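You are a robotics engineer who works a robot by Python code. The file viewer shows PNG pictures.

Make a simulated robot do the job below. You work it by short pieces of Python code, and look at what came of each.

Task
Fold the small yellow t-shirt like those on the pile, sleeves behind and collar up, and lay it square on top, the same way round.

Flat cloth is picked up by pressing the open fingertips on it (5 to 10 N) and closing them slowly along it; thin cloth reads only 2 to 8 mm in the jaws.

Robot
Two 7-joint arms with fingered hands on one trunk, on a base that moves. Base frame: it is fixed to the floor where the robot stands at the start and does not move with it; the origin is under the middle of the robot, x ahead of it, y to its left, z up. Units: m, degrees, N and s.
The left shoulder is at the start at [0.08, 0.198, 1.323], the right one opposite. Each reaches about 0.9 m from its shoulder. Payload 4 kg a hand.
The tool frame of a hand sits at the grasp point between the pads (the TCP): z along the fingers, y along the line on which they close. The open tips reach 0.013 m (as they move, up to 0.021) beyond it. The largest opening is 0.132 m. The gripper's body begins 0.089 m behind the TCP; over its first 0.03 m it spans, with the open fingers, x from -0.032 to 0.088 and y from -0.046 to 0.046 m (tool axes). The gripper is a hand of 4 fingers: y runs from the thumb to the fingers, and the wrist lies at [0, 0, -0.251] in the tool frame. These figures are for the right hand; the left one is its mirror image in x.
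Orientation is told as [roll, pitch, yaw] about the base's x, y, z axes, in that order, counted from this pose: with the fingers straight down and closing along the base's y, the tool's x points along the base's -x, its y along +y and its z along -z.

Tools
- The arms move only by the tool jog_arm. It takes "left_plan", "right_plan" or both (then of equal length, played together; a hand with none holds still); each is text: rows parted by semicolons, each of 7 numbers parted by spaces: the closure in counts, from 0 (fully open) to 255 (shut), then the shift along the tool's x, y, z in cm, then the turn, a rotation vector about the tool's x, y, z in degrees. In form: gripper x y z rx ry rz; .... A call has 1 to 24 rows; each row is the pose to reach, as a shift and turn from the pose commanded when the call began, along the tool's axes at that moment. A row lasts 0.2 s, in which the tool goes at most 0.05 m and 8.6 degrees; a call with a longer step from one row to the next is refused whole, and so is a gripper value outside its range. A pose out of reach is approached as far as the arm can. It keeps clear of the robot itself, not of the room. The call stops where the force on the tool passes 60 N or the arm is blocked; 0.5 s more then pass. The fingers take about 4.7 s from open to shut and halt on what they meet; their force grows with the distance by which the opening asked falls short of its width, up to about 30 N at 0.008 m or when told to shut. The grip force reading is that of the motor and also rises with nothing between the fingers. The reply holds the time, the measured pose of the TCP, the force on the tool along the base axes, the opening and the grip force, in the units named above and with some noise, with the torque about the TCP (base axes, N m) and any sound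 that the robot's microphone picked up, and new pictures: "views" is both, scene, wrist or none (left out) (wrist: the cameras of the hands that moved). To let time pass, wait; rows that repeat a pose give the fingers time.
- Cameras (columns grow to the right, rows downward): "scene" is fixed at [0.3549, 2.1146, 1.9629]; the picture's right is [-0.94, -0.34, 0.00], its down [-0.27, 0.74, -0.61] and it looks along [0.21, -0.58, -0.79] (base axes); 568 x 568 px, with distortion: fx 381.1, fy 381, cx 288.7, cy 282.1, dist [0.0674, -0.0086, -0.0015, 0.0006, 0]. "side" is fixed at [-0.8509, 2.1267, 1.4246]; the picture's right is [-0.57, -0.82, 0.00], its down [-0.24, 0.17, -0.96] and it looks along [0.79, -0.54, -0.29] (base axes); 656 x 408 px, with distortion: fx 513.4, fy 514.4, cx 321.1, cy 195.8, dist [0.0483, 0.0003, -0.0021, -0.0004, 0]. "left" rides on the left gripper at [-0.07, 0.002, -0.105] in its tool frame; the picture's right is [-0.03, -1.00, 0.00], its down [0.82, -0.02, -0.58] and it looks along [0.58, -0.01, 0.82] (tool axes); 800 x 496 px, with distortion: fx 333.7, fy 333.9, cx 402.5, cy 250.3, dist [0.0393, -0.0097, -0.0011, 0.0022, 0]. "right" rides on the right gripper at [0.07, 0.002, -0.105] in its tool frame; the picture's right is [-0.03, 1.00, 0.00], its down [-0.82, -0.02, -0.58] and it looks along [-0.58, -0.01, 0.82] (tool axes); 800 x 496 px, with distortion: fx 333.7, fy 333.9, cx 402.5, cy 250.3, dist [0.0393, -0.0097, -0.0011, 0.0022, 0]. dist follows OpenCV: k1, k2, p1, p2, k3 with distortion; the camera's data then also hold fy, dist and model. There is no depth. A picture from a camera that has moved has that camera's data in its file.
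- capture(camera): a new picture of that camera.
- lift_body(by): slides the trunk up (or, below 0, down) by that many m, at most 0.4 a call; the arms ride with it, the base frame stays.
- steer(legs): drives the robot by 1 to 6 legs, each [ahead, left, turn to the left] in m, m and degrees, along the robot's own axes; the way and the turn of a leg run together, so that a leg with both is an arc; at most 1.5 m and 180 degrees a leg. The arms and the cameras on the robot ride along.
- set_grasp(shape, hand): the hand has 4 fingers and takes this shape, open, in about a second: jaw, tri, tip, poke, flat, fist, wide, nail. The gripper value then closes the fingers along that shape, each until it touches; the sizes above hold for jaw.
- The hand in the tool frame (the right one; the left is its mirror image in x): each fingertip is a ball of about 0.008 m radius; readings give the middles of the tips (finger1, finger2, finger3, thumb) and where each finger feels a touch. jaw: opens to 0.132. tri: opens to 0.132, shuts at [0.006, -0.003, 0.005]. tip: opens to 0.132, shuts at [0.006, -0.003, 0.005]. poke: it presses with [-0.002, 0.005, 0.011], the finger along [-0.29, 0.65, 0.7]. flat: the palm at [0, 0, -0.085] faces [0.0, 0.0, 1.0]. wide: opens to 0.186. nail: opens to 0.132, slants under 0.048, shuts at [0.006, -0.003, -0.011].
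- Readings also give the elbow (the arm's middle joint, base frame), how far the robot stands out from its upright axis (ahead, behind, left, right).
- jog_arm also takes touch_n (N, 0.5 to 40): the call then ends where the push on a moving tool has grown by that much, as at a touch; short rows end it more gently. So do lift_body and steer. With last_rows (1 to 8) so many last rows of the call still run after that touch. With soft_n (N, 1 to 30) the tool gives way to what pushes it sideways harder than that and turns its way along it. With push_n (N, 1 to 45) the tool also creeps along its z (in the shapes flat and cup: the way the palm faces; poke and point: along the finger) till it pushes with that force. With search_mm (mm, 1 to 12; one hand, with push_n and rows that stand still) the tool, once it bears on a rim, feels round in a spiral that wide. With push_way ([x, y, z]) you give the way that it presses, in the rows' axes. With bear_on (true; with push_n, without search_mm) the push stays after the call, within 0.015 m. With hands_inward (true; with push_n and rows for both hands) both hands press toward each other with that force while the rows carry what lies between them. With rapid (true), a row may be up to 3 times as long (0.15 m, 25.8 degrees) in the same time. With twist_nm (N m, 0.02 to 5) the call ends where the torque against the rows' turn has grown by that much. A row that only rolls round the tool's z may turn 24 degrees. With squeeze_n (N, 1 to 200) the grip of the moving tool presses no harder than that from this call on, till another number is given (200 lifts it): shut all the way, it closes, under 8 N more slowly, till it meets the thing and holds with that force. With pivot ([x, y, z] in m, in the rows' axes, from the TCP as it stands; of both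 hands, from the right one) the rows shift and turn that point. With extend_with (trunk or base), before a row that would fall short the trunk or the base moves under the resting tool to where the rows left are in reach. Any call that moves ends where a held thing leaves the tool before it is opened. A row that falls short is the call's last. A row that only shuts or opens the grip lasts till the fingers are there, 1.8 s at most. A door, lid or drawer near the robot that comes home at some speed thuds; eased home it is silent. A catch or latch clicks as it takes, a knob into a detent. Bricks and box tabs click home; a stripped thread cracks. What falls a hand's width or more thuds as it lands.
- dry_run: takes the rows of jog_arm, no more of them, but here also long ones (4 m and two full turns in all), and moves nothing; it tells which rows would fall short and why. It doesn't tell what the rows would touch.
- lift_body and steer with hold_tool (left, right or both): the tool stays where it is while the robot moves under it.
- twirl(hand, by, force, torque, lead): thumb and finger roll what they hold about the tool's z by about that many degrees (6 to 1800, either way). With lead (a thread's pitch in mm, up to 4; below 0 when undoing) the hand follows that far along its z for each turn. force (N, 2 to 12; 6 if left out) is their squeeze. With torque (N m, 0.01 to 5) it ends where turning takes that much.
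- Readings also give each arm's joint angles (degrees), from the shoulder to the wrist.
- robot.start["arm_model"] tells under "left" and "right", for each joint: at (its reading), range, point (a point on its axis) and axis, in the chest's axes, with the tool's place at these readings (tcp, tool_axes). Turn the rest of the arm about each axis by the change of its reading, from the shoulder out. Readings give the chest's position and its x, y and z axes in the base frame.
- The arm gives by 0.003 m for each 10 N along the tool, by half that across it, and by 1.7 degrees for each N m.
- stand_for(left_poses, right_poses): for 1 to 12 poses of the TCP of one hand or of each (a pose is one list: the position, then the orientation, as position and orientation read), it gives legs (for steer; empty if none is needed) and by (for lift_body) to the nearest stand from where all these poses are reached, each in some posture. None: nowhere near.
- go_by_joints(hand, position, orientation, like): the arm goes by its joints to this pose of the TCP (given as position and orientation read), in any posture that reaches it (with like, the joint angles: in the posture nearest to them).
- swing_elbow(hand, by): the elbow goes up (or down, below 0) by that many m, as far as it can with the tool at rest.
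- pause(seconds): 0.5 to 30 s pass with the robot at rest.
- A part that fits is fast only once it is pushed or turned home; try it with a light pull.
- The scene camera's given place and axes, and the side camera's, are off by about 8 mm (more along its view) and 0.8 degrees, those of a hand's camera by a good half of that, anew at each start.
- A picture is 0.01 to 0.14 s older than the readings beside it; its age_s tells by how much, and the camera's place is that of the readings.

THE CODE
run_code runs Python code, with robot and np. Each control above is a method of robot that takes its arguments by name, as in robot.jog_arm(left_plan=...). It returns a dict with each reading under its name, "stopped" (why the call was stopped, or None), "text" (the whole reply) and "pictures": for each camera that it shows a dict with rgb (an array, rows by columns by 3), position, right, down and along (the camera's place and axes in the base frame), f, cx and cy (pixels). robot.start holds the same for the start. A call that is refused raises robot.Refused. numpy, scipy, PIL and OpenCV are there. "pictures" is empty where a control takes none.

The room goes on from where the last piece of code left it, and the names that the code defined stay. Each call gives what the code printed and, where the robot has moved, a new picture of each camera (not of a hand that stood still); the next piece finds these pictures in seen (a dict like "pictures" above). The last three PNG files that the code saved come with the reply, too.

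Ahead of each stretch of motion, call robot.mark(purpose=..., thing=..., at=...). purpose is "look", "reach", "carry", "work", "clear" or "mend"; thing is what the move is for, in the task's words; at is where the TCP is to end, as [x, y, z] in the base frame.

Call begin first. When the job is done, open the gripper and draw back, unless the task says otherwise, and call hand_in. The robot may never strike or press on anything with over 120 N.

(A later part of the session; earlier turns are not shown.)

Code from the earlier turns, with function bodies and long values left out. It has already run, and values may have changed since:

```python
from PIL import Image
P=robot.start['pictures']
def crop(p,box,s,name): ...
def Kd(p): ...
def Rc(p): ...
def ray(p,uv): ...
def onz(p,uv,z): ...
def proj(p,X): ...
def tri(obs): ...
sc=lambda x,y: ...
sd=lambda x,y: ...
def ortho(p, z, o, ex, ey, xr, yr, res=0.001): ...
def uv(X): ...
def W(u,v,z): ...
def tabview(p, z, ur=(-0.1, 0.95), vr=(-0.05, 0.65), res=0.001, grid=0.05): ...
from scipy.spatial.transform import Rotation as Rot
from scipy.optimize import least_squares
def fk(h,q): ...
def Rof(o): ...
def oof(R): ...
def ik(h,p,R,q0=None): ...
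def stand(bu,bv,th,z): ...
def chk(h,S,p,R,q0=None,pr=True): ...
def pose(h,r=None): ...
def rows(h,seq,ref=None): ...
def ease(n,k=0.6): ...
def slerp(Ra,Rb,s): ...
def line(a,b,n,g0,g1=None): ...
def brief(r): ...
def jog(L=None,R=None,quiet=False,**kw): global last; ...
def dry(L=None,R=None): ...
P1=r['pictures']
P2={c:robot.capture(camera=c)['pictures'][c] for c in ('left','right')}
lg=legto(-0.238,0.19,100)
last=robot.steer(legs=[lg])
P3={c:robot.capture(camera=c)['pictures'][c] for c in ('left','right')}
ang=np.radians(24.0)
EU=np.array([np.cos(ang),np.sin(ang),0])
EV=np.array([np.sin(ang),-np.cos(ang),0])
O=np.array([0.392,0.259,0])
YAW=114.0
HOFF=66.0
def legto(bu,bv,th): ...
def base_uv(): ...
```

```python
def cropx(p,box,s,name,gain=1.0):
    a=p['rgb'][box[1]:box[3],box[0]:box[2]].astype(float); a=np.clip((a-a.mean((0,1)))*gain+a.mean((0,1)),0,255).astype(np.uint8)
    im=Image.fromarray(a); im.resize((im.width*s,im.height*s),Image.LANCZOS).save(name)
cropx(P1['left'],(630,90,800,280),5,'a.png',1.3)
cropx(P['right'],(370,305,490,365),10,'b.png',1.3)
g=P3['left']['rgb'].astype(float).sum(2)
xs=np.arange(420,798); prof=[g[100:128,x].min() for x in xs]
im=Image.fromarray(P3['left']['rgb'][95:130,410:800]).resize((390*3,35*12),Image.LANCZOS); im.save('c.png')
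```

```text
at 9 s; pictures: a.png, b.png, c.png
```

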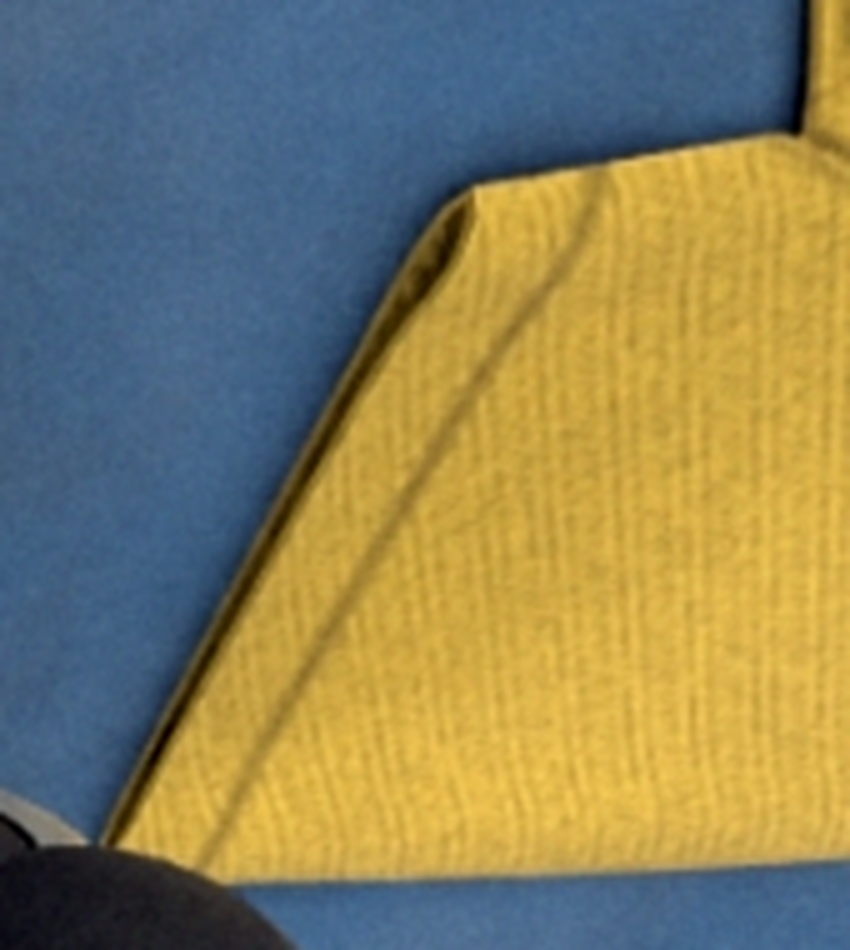

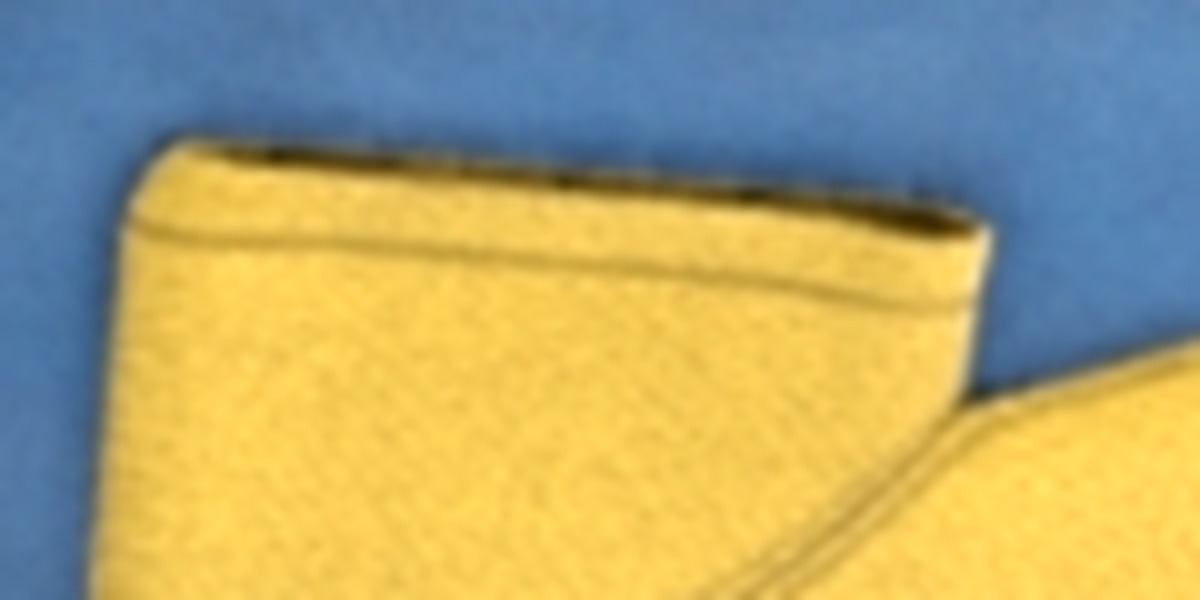

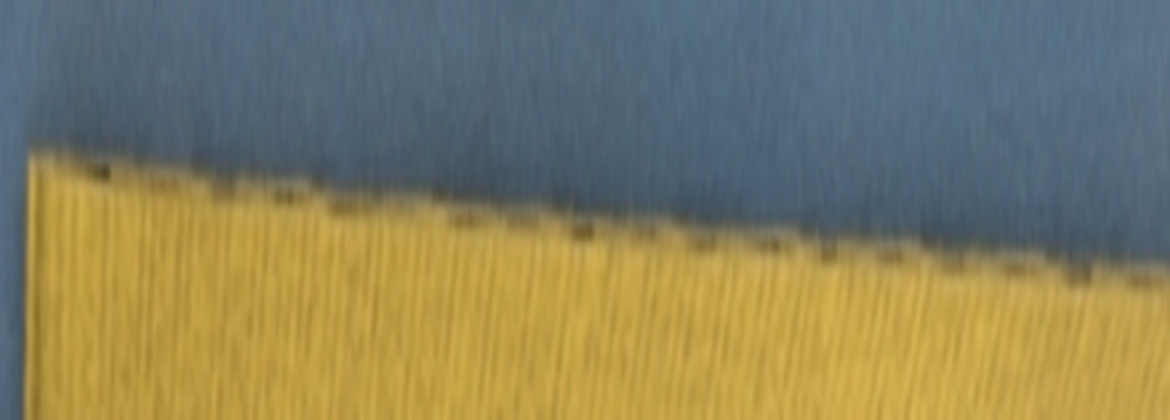

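```python
def RT(tu=0,tv=0,yaw=0):
    # wrist leans toward +u by tu, toward +v by tv; yaw 0: fingers close along u
    return Rot.from_rotvec(np.radians(-EV*tu+EU*tv)).as_matrix()@Rof([0,0,YAW+yaw])
print('lean check',uv(O-RT(10,0)[:,2]),uv(O-RT(0,10)[:,2]))
Lq=line(pose('left'),(W(0.134,0.075,0.808),RT(-1.5)),7,149,176)
Rq=line(pose('right'),(W(0.0535,0.353,0.808),RT(-1.5)),7,149,149)
print(dry(Lq,Rq))
robot.mark(purpose='reach',thing='small yellow t-shirt (near sleeve and hem corner)',at=W(0.0535,0.353,0.797).tolist())
r=jog(Lq,Rq)
gl,gr=176,149
def still(g,n): return '; '.join(['%d 0 0 0 0 0 0'%g]*n)
last=robot.jog_arm(left_plan=still(gl,7),right_plan=still(gr,7),push_n=7,views='both'); print(last['text'])
```

```text
lean check [ 0.1736 -0.      0.9848] [-0.      0.1736  0.9848]
right hand would fall short: row 5, 6, 7 (row 5: the arm would meet the robot's body; short by 0.012 m and 0.0 degrees; the last pose is in reach with the trunk moved by -0.05 m; with extend_with the robot looks for a place from which the rows are in reach)
left fingertips at the last pose, as now bent (base frame): [[0.505, 0.247, 0.802], [0.52, 0.214, 0.802], [0.584, 0.243, 0.804], [0.57, 0.276, 0.804]]
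right fingertips at the last pose, as now bent (base frame): [[0.559, -0.072, 0.802], [0.545, -0.039, 0.802], [0.609, -0.011, 0.804], [0.623, -0.044, 0.804]]
t 11.1 stopped None base [0.2313, -0.013, 34.6] chest [0.2328, -0.0144, 1.3191] out [0.47, 0.28, 0.3, 0.31]
  left uv [0.1277 0.0729 0.8295] o [-1.2, 0.1, 114.3] F [-0.1, -1.0, 0.0] w 0.0439 g 0.1 q [-26.8, -22.6, 51.3, 76.8, 131.6, 131.6, -31.8]
  right uv [0.0477 0.349  0.8408] o [-0.9, -0.1, 114.2] F [-0.8, 0.1, 1.4] w 0.0548 g 0.0 q [6.2, -57.3, 52.4, 108.0, 134.2, 128.0, -41.3]
t: 12.8
left_position: [0.5388, 0.2445, 0.8106]
left_orientation: [-1.1, 0.1, 114.3]
left_contact_force: [0.5, 0.7, 0.1]
left_mean force: [0.33, 0.02, -0.01]
left_ft_torque: [-0.15, 0.25, 0.24]
left_width: 0.0397
left_grasp_force: 0.2
left_shape: jaw
left_fingertips: [[-0.0169, 0.028, 0.0046], [0.0178, 0.0282, 0.0061], [0.0177, -0.0278, 0.0058], [-0.018, -0.028, 0.0066]]
left_joint angles: [-26.7, -21.2, 47.9, 76.4, 134.4, 127.5, -29.2]
left_elbow: [0.231, 0.2, 1.029]
right_position: [0.5775, -0.0411, 0.8335]
right_orientation: [-0.9, -0.1, 114.2]
right_contact_force: [-0.1, 0.9, 1.4]
right_mean force: [-0.37, 0.41, 2.05]
right_ft_torque: [-0.16, 0.0, 0.03]
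right_width: 0.0548
right_grasp_force: 0.0
right_shape: jaw
right_fingertips: [[0.0175, 0.0349, 0.0045], [-0.018, 0.0356, 0.0049], [-0.0183, -0.0354, 0.0056], [0.0173, -0.0355, 0.0045]]
right_joint angles: [6.4, -56.6, 51.1, 107.7, 135.2, 126.5, -40.6]
right_elbow: [0.304, -0.188, 1.056]
left joints allow a turn about the tool's z of: [150.0, -210.0]
right joints allow a turn about the tool's z of: [30.0, -30.0]
trunk travel left (down, up): [-0.729, 0.111]
robot x, y, heading: [0.2313, -0.013, 34.6]
stands out: [0.47, 0.28, 0.3, 0.31]
chest position: [0.2329, -0.0144, 1.3191]
chest axes: [[0.8214, 0.5704, -0.0008], [-0.5704, 0.8214, 0.0003], [0.0009, 0.0002, 1.0]]
stops so far: 1
at 13 s; pictures: scene, right, left, side
```

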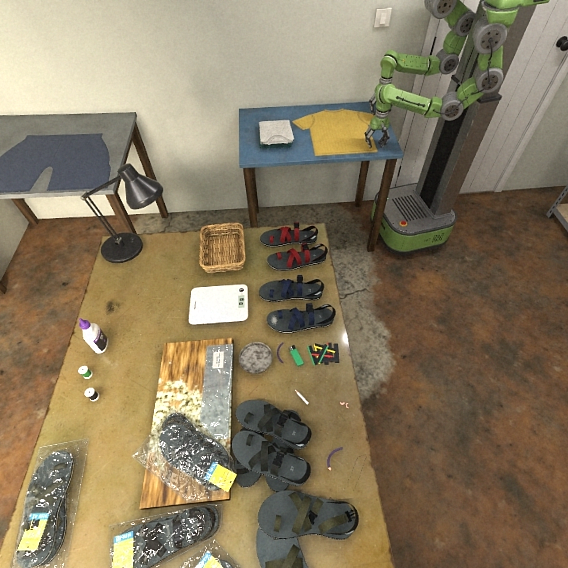

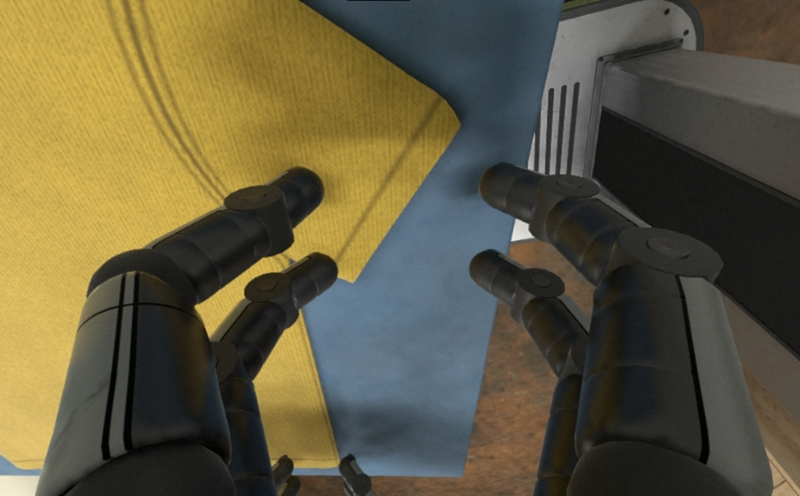

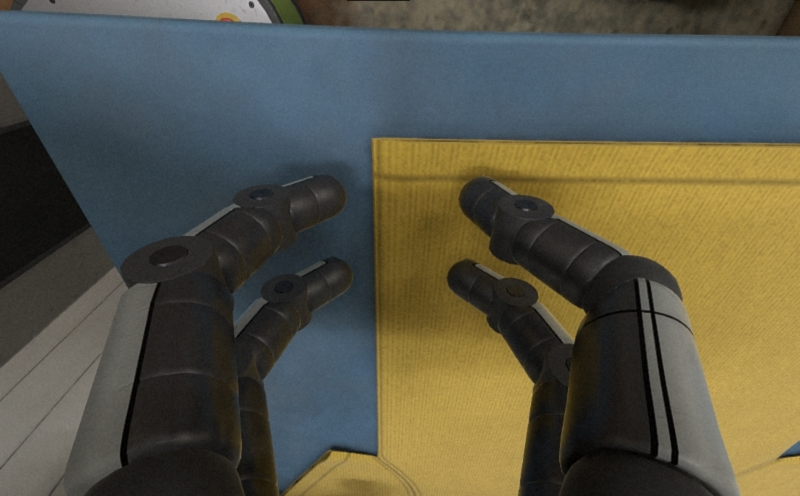

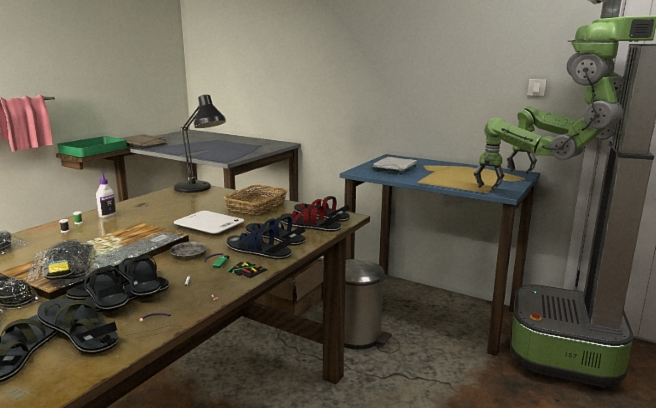

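```python
last=robot.lift_body(by=-0.06,hold_tool='both'); brief(last)
Lq=line(pose('left'),(W(0.134,0.075,0.803),RT(-1.5)),4,176,176)
Rq=line(pose('right'),(W(0.0535,0.353,0.804),RT(-1.5)),4,149,149)
test=Rq+[(149,W(0.0535,0.353,0.79),RT(-1.5))]+[(255,W(0.198+x,0.353,0.797+h),RT(0)) for x,h in [(-0.12,0),(-0.11,0.04),(-0.07,0.08),(0,0.10),(0.07,0.08),(0.112,0.01)]]
print(dry(None,test))
```

```text
t 13.6 stopped None base [0.2313, -0.013, 34.6] chest [0.2328, -0.0144, 1.3117] out [0.47, 0.28, 0.3, 0.31]
  left uv [0.1282 0.073  0.8111] o [-1.2, 0.1, 114.3] F [-0.5, 0.1, 0.1] w 0.0397 g 0.1 q [-26.7, -21.3, 48.2, 77.5, 133.0, 129.6, -30.6]
  right uv [0.0476 0.3495 0.8341] o [-1.0, -0.1, 114.2] F [-0.4, 0.5, 1.2] w 0.0548 g 0.2 q [6.4, -56.9, 51.7, 108.7, 134.0, 128.5, -41.9]
right hand would fall short: row 2, 3, 4, 5, 6, 7, 8, 9, 10, 11 (row 2: the arm would meet the robot's body; short by 0.012 m and 0.0 degrees; another posture of the arm reaches the last pose; with extend_with the robot looks for a place from which the rows are in reach)
right fingertips at the last pose, as now bent (base frame): [[0.794, 0.032, 0.802], [0.779, 0.065, 0.802], [0.843, 0.094, 0.802], [0.858, 0.061, 0.802]]
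at 14 s; pictures: scene, side
```

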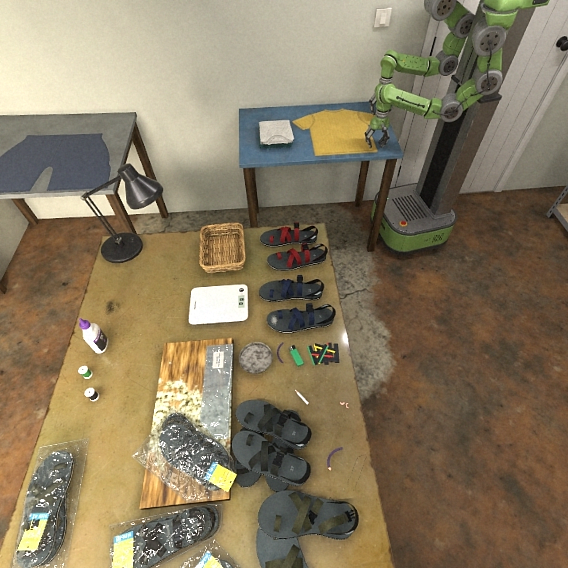

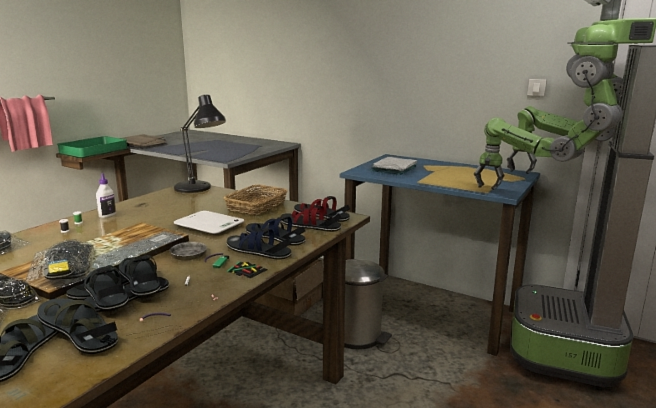

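```python
print(last['text'])
pr=pose('right')
for name,d in [('down',[0,0,-0.04]),('fwd+down',0.03*EU+[0,0,-0.04]),('v+ down',0.02*EV+[0,0,-0.04]),('v+4 down',0.04*EV+[0,0,-0.04]),('v- down',-0.02*EV+[0,0,-0.04]),('up',[0,0,0.04])]:
    print(name,dry(None,line(pr,(pr[0]+np.array(d),pr[1]),4,149)).split('\n')[0])
```

```text
t: 13.6
left_position: [0.5388, 0.2445, 0.8111]
left_orientation: [-1.2, 0.1, 114.3]
left_contact_force: [-0.5, 0.1, 0.1]
left_ft_torque: [0.04, 0.0, 0.17]
left_width: 0.0397
left_grasp_force: 0.1
left_shape: jaw
left_fingertips: [[-0.0169, 0.028, 0.0046], [0.0178, 0.0282, 0.0061], [0.0177, -0.0278, 0.0058], [-0.018, -0.028, 0.0066]]
left_joint angles: [-26.7, -21.3, 48.2, 77.5, 133.0, 129.6, -30.6]
left_elbow: [0.232, 0.2, 1.022]
right_position: [0.5776, -0.0409, 0.8341]
right_orientation: [-1.0, -0.1, 114.2]
right_contact_force: [-0.4, 0.5, 1.2]
right_ft_torque: [-0.29, -0.13, 0.04]
right_width: 0.0548
right_grasp_force: 0.2
right_shape: jaw
right_fingertips: [[0.0175, 0.0349, 0.0045], [-0.018, 0.0356, 0.0049], [-0.0183, -0.0354, 0.0056], [0.0173, -0.0355, 0.0045]]
right_joint angles: [6.4, -56.9, 51.7, 108.7, 134.0, 128.5, -41.9]
right_elbow: [0.305, -0.188, 1.05]
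right hand out of reach, approached as far as the arm can: row 1
trunk travel left (down, up): [-0.72, 0.12]
robot x, y, heading: [0.2313, -0.013, 34.6]
stands out: [0.47, 0.28, 0.3, 0.31]
chest position: [0.2328, -0.0144, 1.3117]
chest axes: [[0.8214, 0.5704, -0.0008], [-0.5704, 0.8214, 0.0003], [0.0008, 0.0002, 1.0]]
stops so far: 1
down every row is in reach
fwd+down every row is in reach
v+ down right hand would fall short: row 1, 2, 3, 4 (row 1: the arm would meet the robot's body; short by 0.008 m and 0.0 degrees; no clear posture reaches the last pose from here; it does with the base 0.0 m ahead and 0.1 to the left; it does with the tool turned by [-5.0, -14.0, 0.0] degrees about the base axes; with extend_with the robot looks for a place from which the rows are in reach)
v+4 down right hand would fall short: row 1, 2, 3, 4 (row 1: the arm would meet the robot's body; short by 0.011 m and 0.0 degrees; the last pose is in reach with the trunk moved by -0.05 m; with extend_with the robot looks for a place from which the rows are in reach)
v- down every row is in reach
up every row is in reach
at 14 s; pictures: scene, side
```

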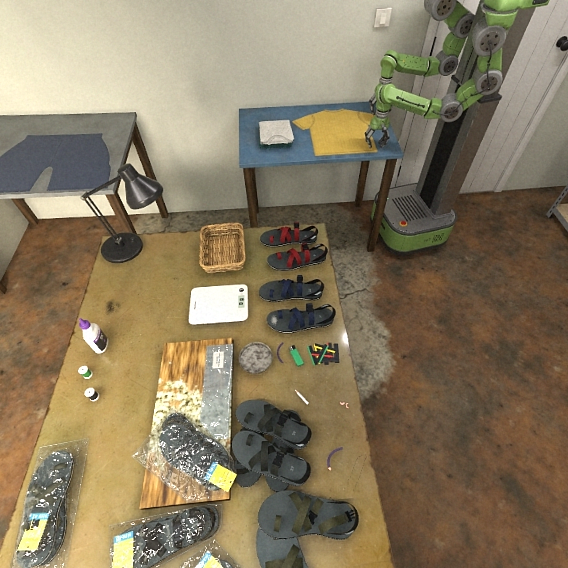

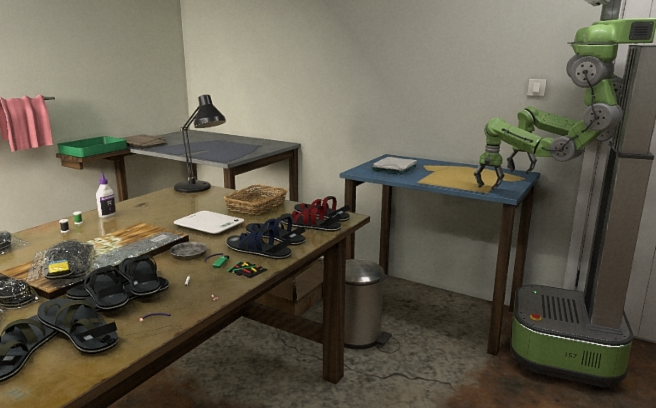

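```python
Lq=line(pose('left'),(W(0.134,0.075,0.803),RT(-1.5)),4,176,176)
Rq=line(pose('right'),(W(0.0625,0.343,0.804),RT(-1.5)),4,149,149)
test=Rq+[(149,W(0.0625,0.343,0.788),RT(-1.5))]+[(255,W(0.198+x,0.343,0.797+h),RT(t)) for x,h,t in [(-0.11,0,0),(-0.10,0.04,0),(-0.07,0.08,0),(0,0.10,5),(0.07,0.08,15),(0.112,0.01,20),(0.15,0.01,20)]]
print(dry(None,test))
test=Lq+[(149,W(0.134,0.075,0.788),RT(-1.5))]+[(255,W(0.198+x,0.075,0.797+h),RT(t)) for x,h,t in [(-0.045,0,0),(-0.03,0.03,0),(0,0.045,5),(0.03,0.03,15),(0.04,0.01,20),(0.08,0.01,20)]]
print(dry(test,None))
```

```text
every row is in reach
right fingertips at the last pose, as now bent (base frame): [[0.825, 0.057, 0.814], [0.81, 0.09, 0.814], [0.87, 0.117, 0.791], [0.885, 0.084, 0.791]]
every row is in reach
left fingertips at the last pose, as now bent (base frame): [[0.643, 0.308, 0.811], [0.658, 0.275, 0.811], [0.706, 0.297, 0.791], [0.691, 0.33, 0.79]]
at 14 s; pictures: scene, side
```

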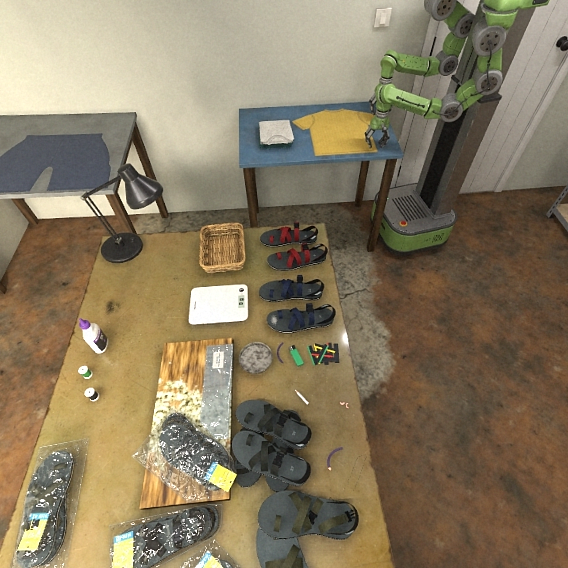

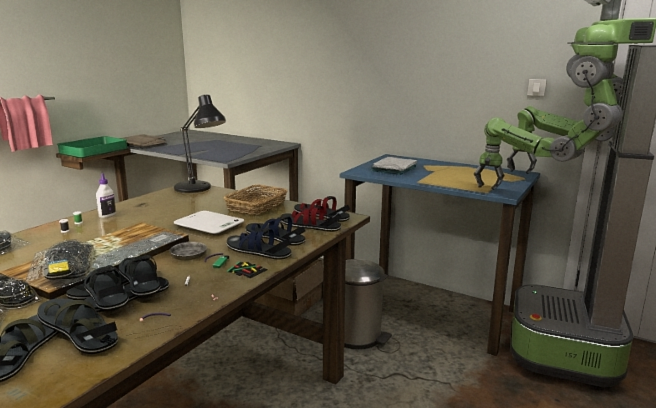

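```python
r=jog(Lq,Rq)
if abs(uv(r['right_position'])[2]-0.804)<0.004:
    last=robot.jog_arm(left_plan=still(gl,6),right_plan=still(gr,6),push_n=7,views='both'); print(last['text']); brief(last)
```

```text
t 15.3 stopped None base [0.2313, -0.013, 34.6] chest [0.2329, -0.0143, 1.3118] out [0.47, 0.28, 0.3, 0.31]
  left uv [0.1335 0.0748 0.8019] o [-1.5, 0.1, 113.8] F [-0.4, -0.1, 0.4] w 0.0397 g 0.1 q [-26.8, -19.7, 46.2, 76.6, 134.6, 126.9, -29.2]
  right uv [0.0623 0.343  0.8041] o [-1.3, 0.0, 114.1] F [-1.8, 1.0, -0.4] w 0.0548 g 0.0 q [4.7, -51.2, 46.8, 104.7, 137.3, 122.8, -36.6]
t: 16.9
left_position: [0.5446, 0.2449, 0.7948]
left_orientation: [-1.6, 0.1, 113.8]
left_contact_force: [0.0, 0.9, 6.7]
left_mean force: [0.07, 0.44, 3.86]
left_ft_torque: [0.08, 0.24, 0.27]
left_width: 0.0405
left_grasp_force: 0.0
left_shape: jaw
left_fingertips: [[-0.0169, 0.028, 0.0046], [0.0178, 0.0282, 0.0061], [0.0177, -0.0278, 0.0058], [-0.0183, -0.0283, 0.0051]]
left_touch: [[-0.0189, 0.0281, 0.0143], [0.0183, 0.0284, 0.0143], -, -]
left_joint angles: [-26.9, -19.2, 44.9, 76.4, 135.7, 125.1, -28.1]
left_elbow: [0.235, 0.2, 1.018]
right_position: [0.5881, -0.0285, 0.7953]
right_orientation: [-1.4, 0.0, 114.1]
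right_contact_force: [-0.1, 0.8, 1.6]
right_mean force: [-0.87, 0.29, 1.18]
right_ft_torque: [-0.26, 0.01, 0.06]
right_width: 0.0548
right_grasp_force: 0.2
right_shape: jaw
right_fingertips: [[0.0175, 0.0349, 0.0045], [-0.018, 0.0356, 0.0049], [-0.0183, -0.0354, 0.0056], [0.0173, -0.0355, 0.0045]]
right_joint angles: [4.5, -50.3, 45.3, 104.1, 138.5, 120.8, -35.3]
right_elbow: [0.317, -0.186, 1.034]
left joints allow a turn about the tool's z of: [150.0, -200.0]
right joints allow a turn about the tool's z of: [210.0, -140.0]
trunk travel left (down, up): [-0.72, 0.12]
robot x, y, heading: [0.2313, -0.013, 34.6]
stands out: [0.47, 0.28, 0.3, 0.31]
chest position: [0.2322, -0.0146, 1.3119]
chest axes: [[0.8214, 0.5704, -0.0003], [-0.5704, 0.8214, 0.0002], [0.0003, 0.0, 1.0]]
stops so far: 1
t 16.9 stopped None base [0.2313, -0.013, 34.6] chest [0.2322, -0.0146, 1.3119] out [0.47, 0.28, 0.3, 0.31]
  left uv [0.1337 0.0749 0.7948] o [-1.6, 0.1, 113.8] F [0.0, 0.9, 6.7] w 0.0405 g 0.0 q [-26.9, -19.2, 44.9, 76.4, 135.7, 125.1, -28.1]
  right uv [0.0622 0.3424 0.7953] o [-1.4, 0.0, 114.1] F [-0.1, 0.8, 1.6] w 0.0548 g 0.2 q [4.5, -50.3, 45.3, 104.1, 138.5, 120.8, -35.3]
at 17 s; pictures: scene, right, left, side
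```

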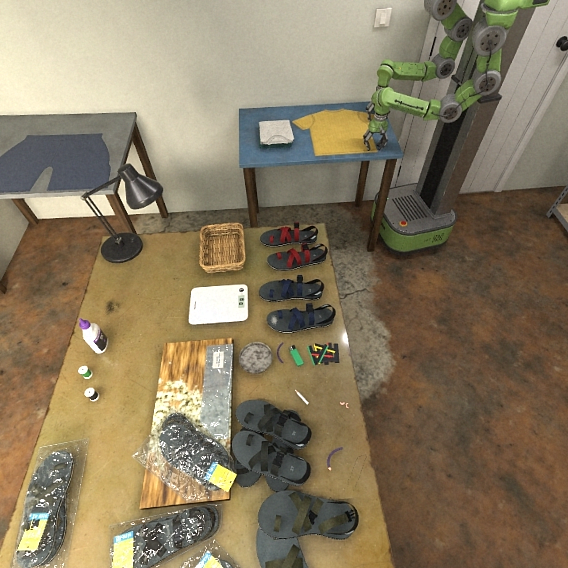

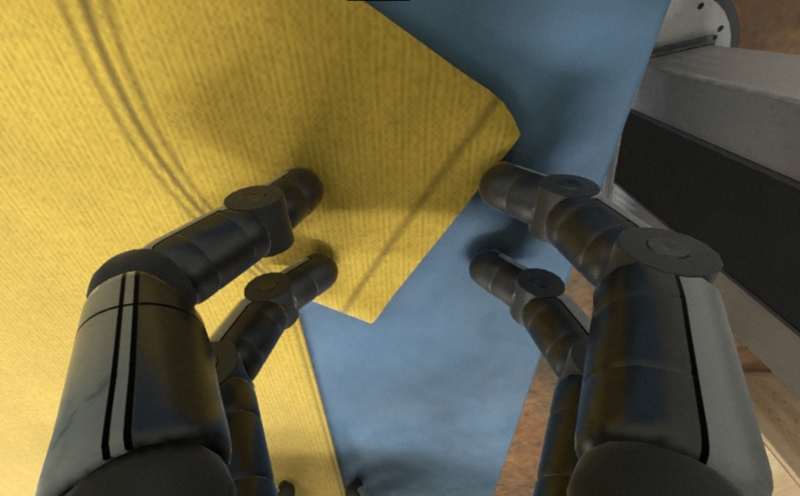

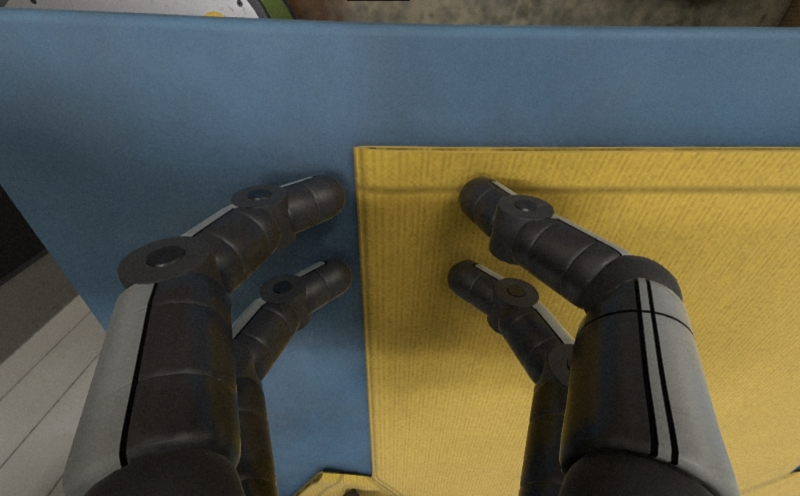

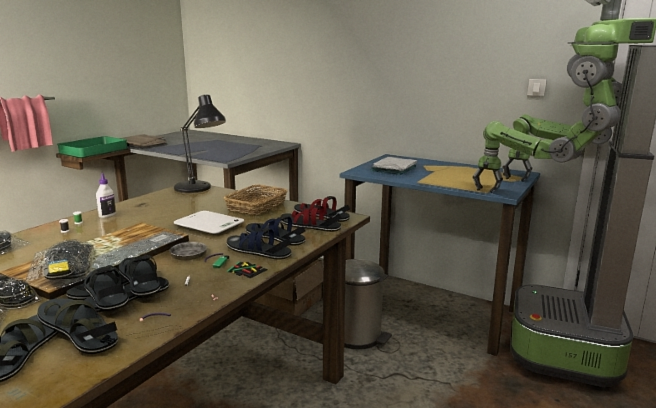

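```python
def relrows(h,seq):
    # seq: (g, world shift, world rotvec deg) from the commanded pose
    _,Rr=pose(h)
    return '; '.join('%d %.3f %.3f %.3f %.3f %.3f %.3f'%(int(round(g)),*(Rr.T@np.array(d,float)*100),*(Rr.T@np.array(w,float))) for g,d,w in seq)
Z3=np.zeros(3)
last=robot.jog_arm(left_plan=relrows('left',[(gl,Z3,-EV*1.1)]*5),right_plan=relrows('right',[(gr,Z3,-EV*0.9)]*5),push_n=7,views='none')
brief(last); print(last.get('left_touch'),last.get('right_touch'))
def closing(g0,n,dirv,keep=0.5,hold=3):
    m=int(np.ceil((255-g0)/8.5)); gs=[g0]*(n-m)+[g0+(255-g0)*(i+1)/m for i in range(m)]+[255]*hold
    w0=(255-g0)/255*0.132
    return [(g,dirv*keep*min((g-g0)/255*0.132,w0-0.004),Z3) for g in gs]
if last['right_contact_force'][2]>4 and last['left_contact_force'][2]>4:
    robot.mark(purpose='reach',thing='small yellow t-shirt (pinch sleeve and hem corner)',at=W(0.088,0.343,0.794).tolist())
    last=robot.jog_arm(left_plan=relrows('left',closing(gl,13,EU)),right_plan=relrows('right',closing(gr,13,EU)),push_n=7,views='both'); print(last['text']); brief(last)
```

```text
t 18.1 stopped None base [0.2313, -0.013, 34.6] chest [0.2316, -0.0148, 1.3119] out [0.48, 0.28, 0.3, 0.31]
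  left uv [0.134 0.075 0.795] o [-0.9, 0.1, 113.9] F [0.3, 0.3, 6.9] w 0.0407 g 0.0 q [-26.7, -18.5, 45.0, 75.4, 135.4, 126.1, -28.8]
  right uv [0.062  0.3424 0.795 ] o [-1.0, 0.0, 114.1] F [-0.2, -2.2, 7.4] w 0.0546 g 0.1 q [4.7, -50.0, 45.5, 103.6, 138.2, 121.4, -35.7]
[[-0.0197, 0.029, 0.015], None, None, None] [[0.0198, 0.0347, 0.0142], None, None, None]
t: 21.8
left_position: [0.5608, 0.2518, 0.7924]
left_orientation: [-0.6, 0.0, 113.9]
left_contact_force: [-0.7, -0.4, 6.8]
left_mean force: [-1.36, -0.32, 7.09]
left_ft_torque: [-0.07, -0.08, 0.0]
left_width: 0.0113
left_grasp_force: 30.1
left_shape: jaw
left_fingertips: [[-0.018, 0.0092, 0.0028], [0.0175, 0.0089, 0.0023], [0.0185, -0.0066, 0.0016], [-0.0176, -0.0072, 0.0022]]
left_joint angles: [-26.0, -14.3, 43.6, 71.8, 135.8, 125.2, -29.0]
left_elbow: [0.256, 0.204, 1.02]
right_position: [0.6113, -0.0188, 0.7918]
right_orientation: [-0.8, 0.2, 114.0]
right_contact_force: [-2.9, 0.1, 7.7]
right_mean force: [-2.26, -0.2, 6.28]
right_ft_torque: [-0.22, -0.26, 0.02]
right_width: 0.0149
right_grasp_force: 29.9
right_shape: jaw
right_fingertips: [[0.0183, 0.0075, 0.0012], [-0.0188, 0.0067, 0.0013], [-0.0178, -0.0072, 0.0012], [0.0183, -0.0089, 0.0021]]
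right_joint angles: [5.3, -45.1, 46.4, 98.6, 137.1, 122.9, -37.2]
right_elbow: [0.341, -0.17, 1.026]
left joints allow a turn about the tool's z of: [150.0, -200.0]
right joints allow a turn about the tool's z of: [210.0, -140.0]
trunk travel left (down, up): [-0.72, 0.12]
robot x, y, heading: [0.2313, -0.013, 34.6]
stands out: [0.48, 0.28, 0.29, 0.31]
chest position: [0.2312, -0.0151, 1.312]
chest axes: [[0.8214, 0.5704, 0.0007], [-0.5704, 0.8214, 0.0001], [-0.0005, -0.0004, 1.0]]
stops so far: 1
t 21.8 stopped None base [0.2313, -0.013, 34.6] chest [0.2312, -0.0151, 1.312] out [0.48, 0.28, 0.29, 0.31]
  left uv [0.1513 0.0752 0.7924] o [-0.6, 0.0, 113.9] F [-0.7, -0.4, 6.8] w 0.0113 g 30.1 q [-26.0, -14.3, 43.6, 71.8, 135.8, 125.2, -29.0]
  right uv [0.0873 0.343  0.7918] o [-0.8, 0.2, 114.0] F [-2.9, 0.1, 7.7] w 0.0149 g 29.9 q [5.3, -45.1, 46.4, 98.6, 137.1, 122.9, -37.2]
at 22 s; pictures: scene, right, left, side
```

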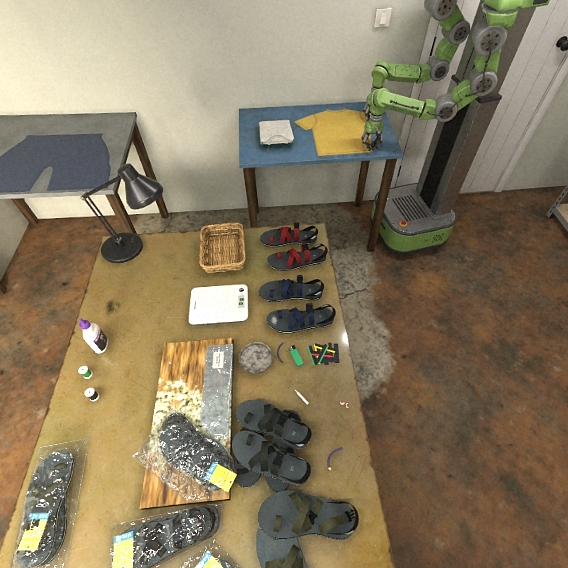

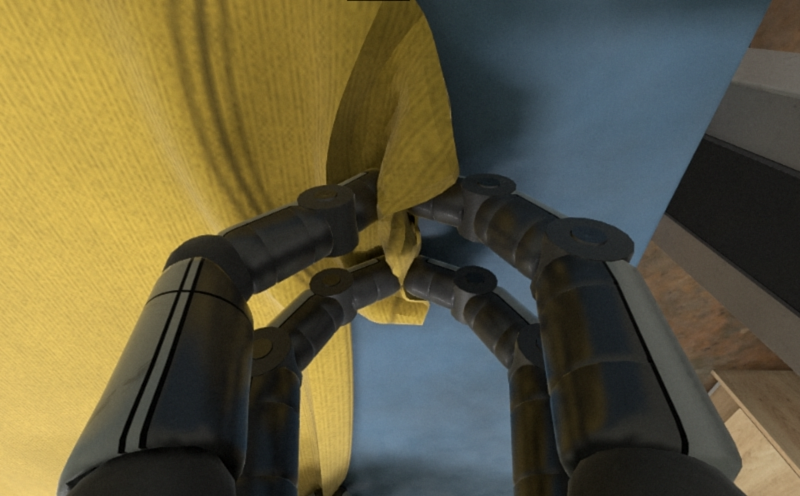

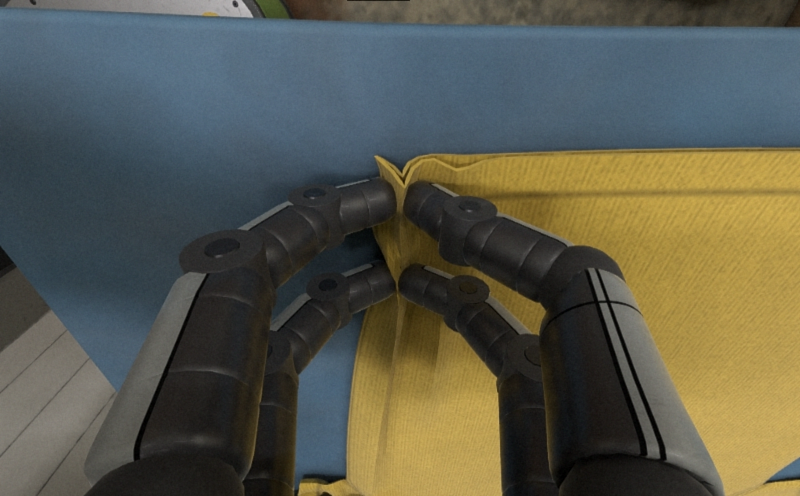

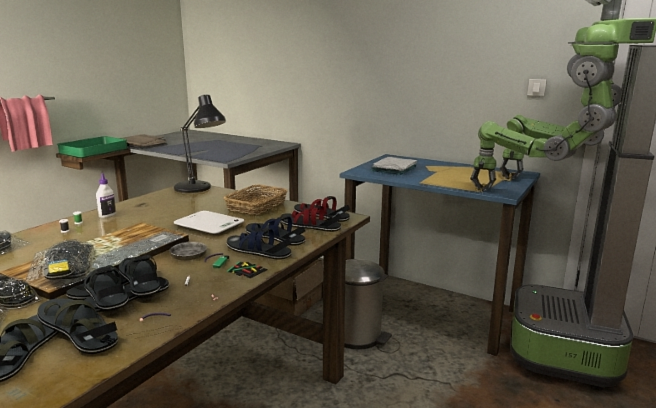

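```python
P4=last['pictures']
cropx(P4['left'],(320,130,520,340),5,'a.png'); cropx(P4['right'],(290,0,530,340),3,'b.png')
crop(P4['scene'],(230,90,410,180),6,'c.png')
```

```text
at 22 s; pictures: a.png, b.png, c.png
```

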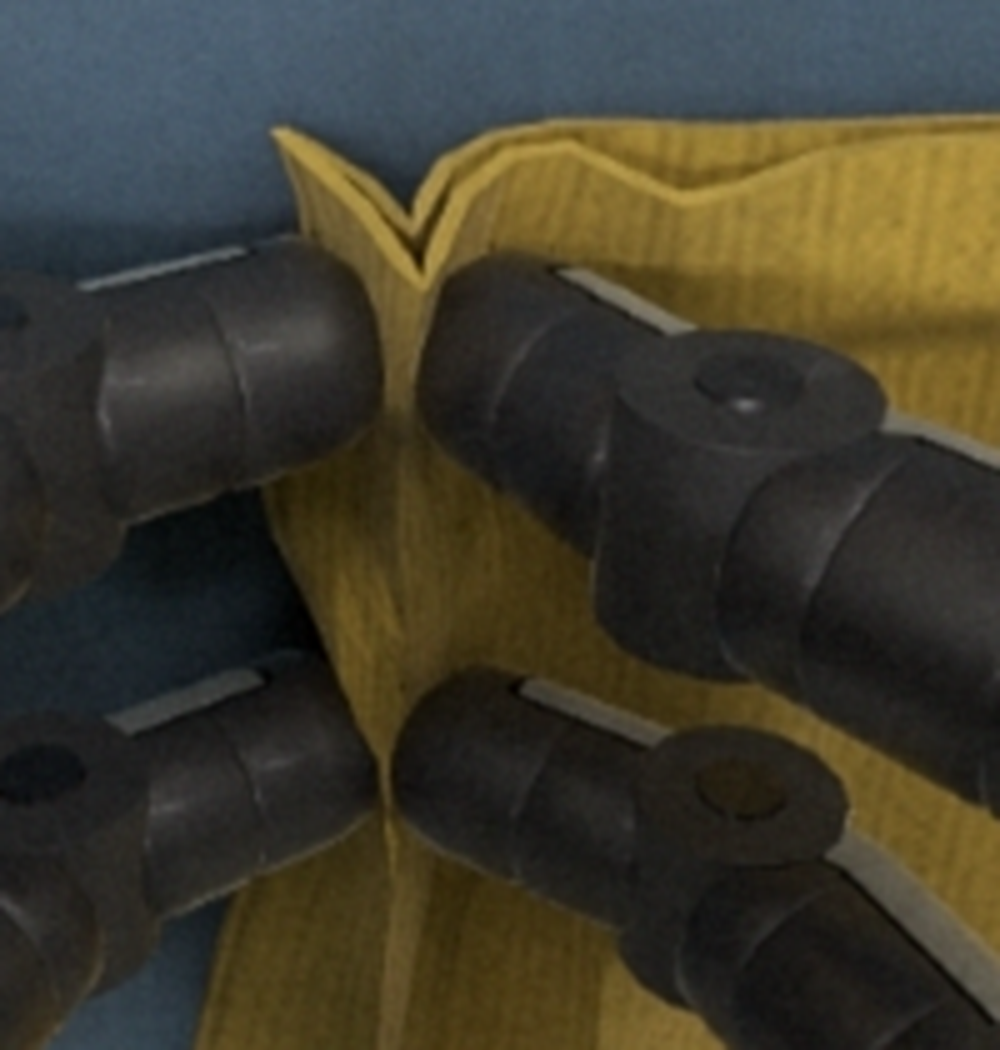

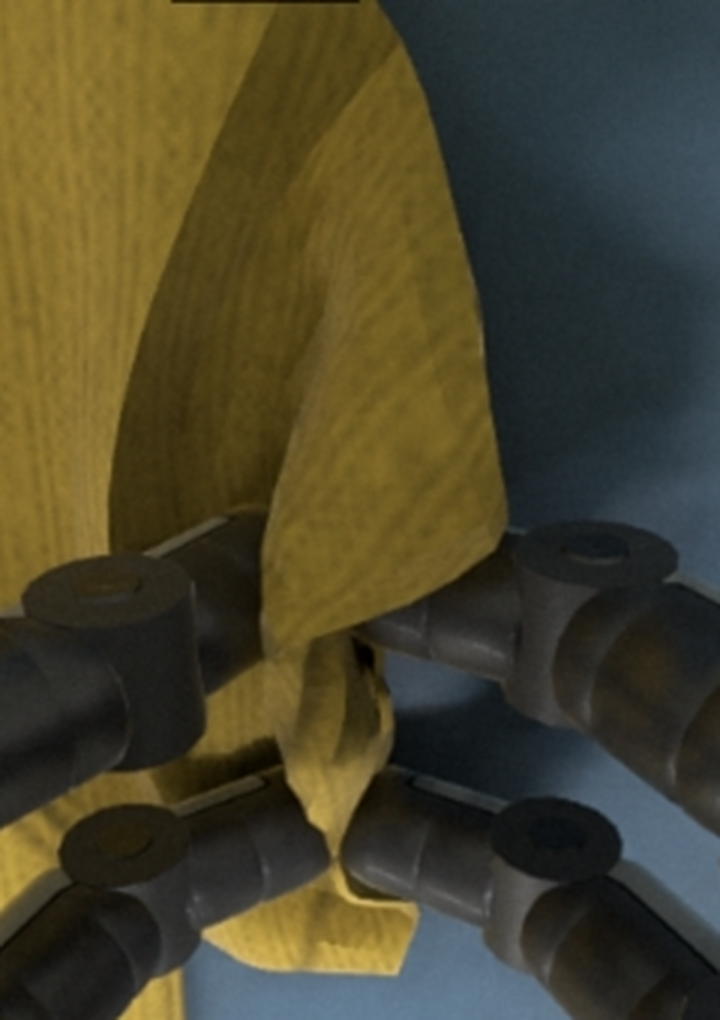

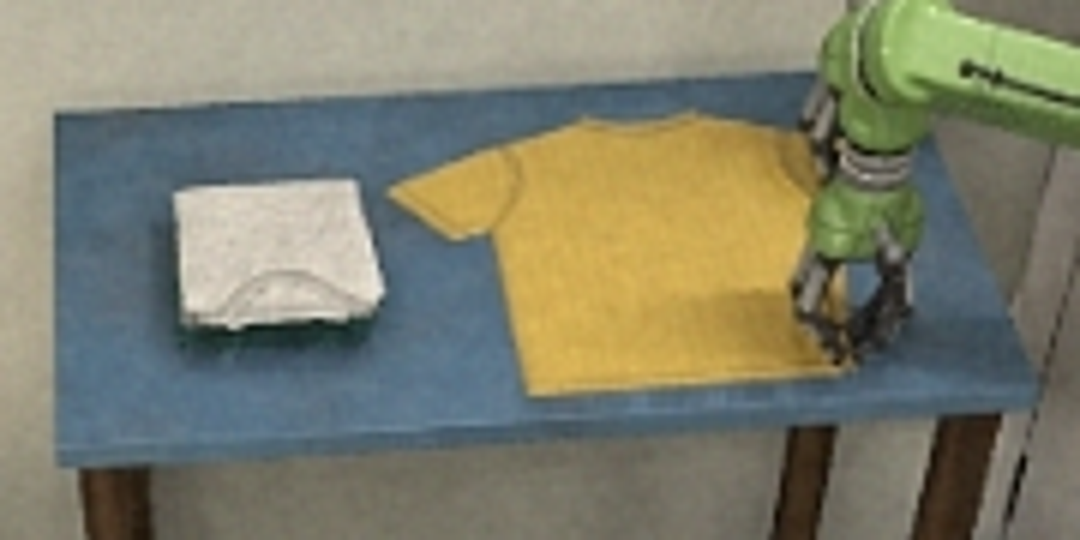

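```python
known={'FR':((-0.0087,0.009,0.780),(1040,385),(935,332)),'BR':((-0.013,0.561,0.780),(905,65),(1050,190)),
'hemR':((0.1175,0.043,0.783),(887,370),(792,290)),'hemL':((0.4527,0.0442,0.783),(512,396),(437,237)),
'tipR':((0.0226,0.382,0.785),(908,157),(977,219)),'cuffR':((0.078,0.290,0.785),(868,213),(905,233)),
'tipL':((0.5536,0.389,0.785),(373,190),(468,153)),'cuffL':((0.4924,0.2959,0.785),(440,240),(490,181))}
def adj(p,x):
    q=dict(p); Rn=Rc(p)@Rot.from_rotvec(x[:3]).as_matrix().T; q['right'],q['down'],q['along']=Rn; q['position']=np.array(p['position'])+x[3:]; return q
CAL={}
for cam,f,i in (('scene',sc,1),('side',sd,2)):
    Xs=np.array([W(*k[0]) for k in known.values()]); px=np.array([f(*k[i]) for k in known.values()])
    s=least_squares(lambda x:np.r_[(proj(adj(P[cam],x),Xs)-px).ravel()/0.6,x[:3]/0.012,x[3:]/0.008],np.zeros(6)); CAL[cam]=s.x
    print(cam,s.x,(s.fun[:-6]*0.6).round(1))
def avg(cam,n=6):
    ps=[robot.capture(camera=cam)['pictures'][cam] for _ in range(n)]; q=dict(ps[0]); q['rgb']=np.mean([p['rgb'] for p in ps],0).round().astype(np.uint8)
    return adj(q,CAL[cam]) if cam in CAL else q
def ymask(im):
    a=np.array(im).astype(float); return np.clip((a[...,0]-a[...,2]+50)/170,0,1)
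S0=adj(P['scene'],CAL['scene']); S4=avg('scene')
def edges(p,z,vs,ur=(0.0,0.62)):
    m=ymask(tabview(p,z,ur,(0,0.6),0.001,0))
    for v in vs:
        row=m[int((0.6-v)/0.001)]>0.5; i=np.where(row)[0]
        if len(i): print('v',v,'u from %.3f to %.3f'%(ur[1]-i.max()*0.001,ur[1]-i.min()*0.001))
edges(S0,0.783,[0.06,0.15,0.25,0.39],(0,0.575)); edges(S4,0.783,[0.06,0.15,0.25,0.39],(0,0.575))
tabview(S4,0.783).save('a.png'); tabview(S4,0.815).save('b.png')
```

```text
scene [-0.0018 -0.0138 -0.0089 -0.0025  0.009   0.0081] [ 0.1  0.1  0.   0.3  0.4  0.1 -0.1 -0.1  0.4  0.1  1.   0.1 -1.5 -0.2
 -0.5 -0.3]
side [-0.007  -0.0019 -0.0051 -0.0075  0.0071  0.0059] [ 0.1 -0.9  0.7  0.3  0.4  0.4 -0.4  0.4  1.1  0.3 -0.6  0.2 -0.9 -0.
 -0.5 -0.7]
v 0.06 u from 0.120 to 0.453
v 0.15 u from 0.119 to 0.453
v 0.25 u from 0.119 to 0.454
v 0.39 u from 0.030 to 0.541
v 0.06 u from 0.150 to 0.439
v 0.15 u from 0.136 to 0.440
v 0.25 u from 0.105 to 0.439
v 0.39 u from 0.111 to 0.526
at 22 s; pictures: a.png, b.png
```

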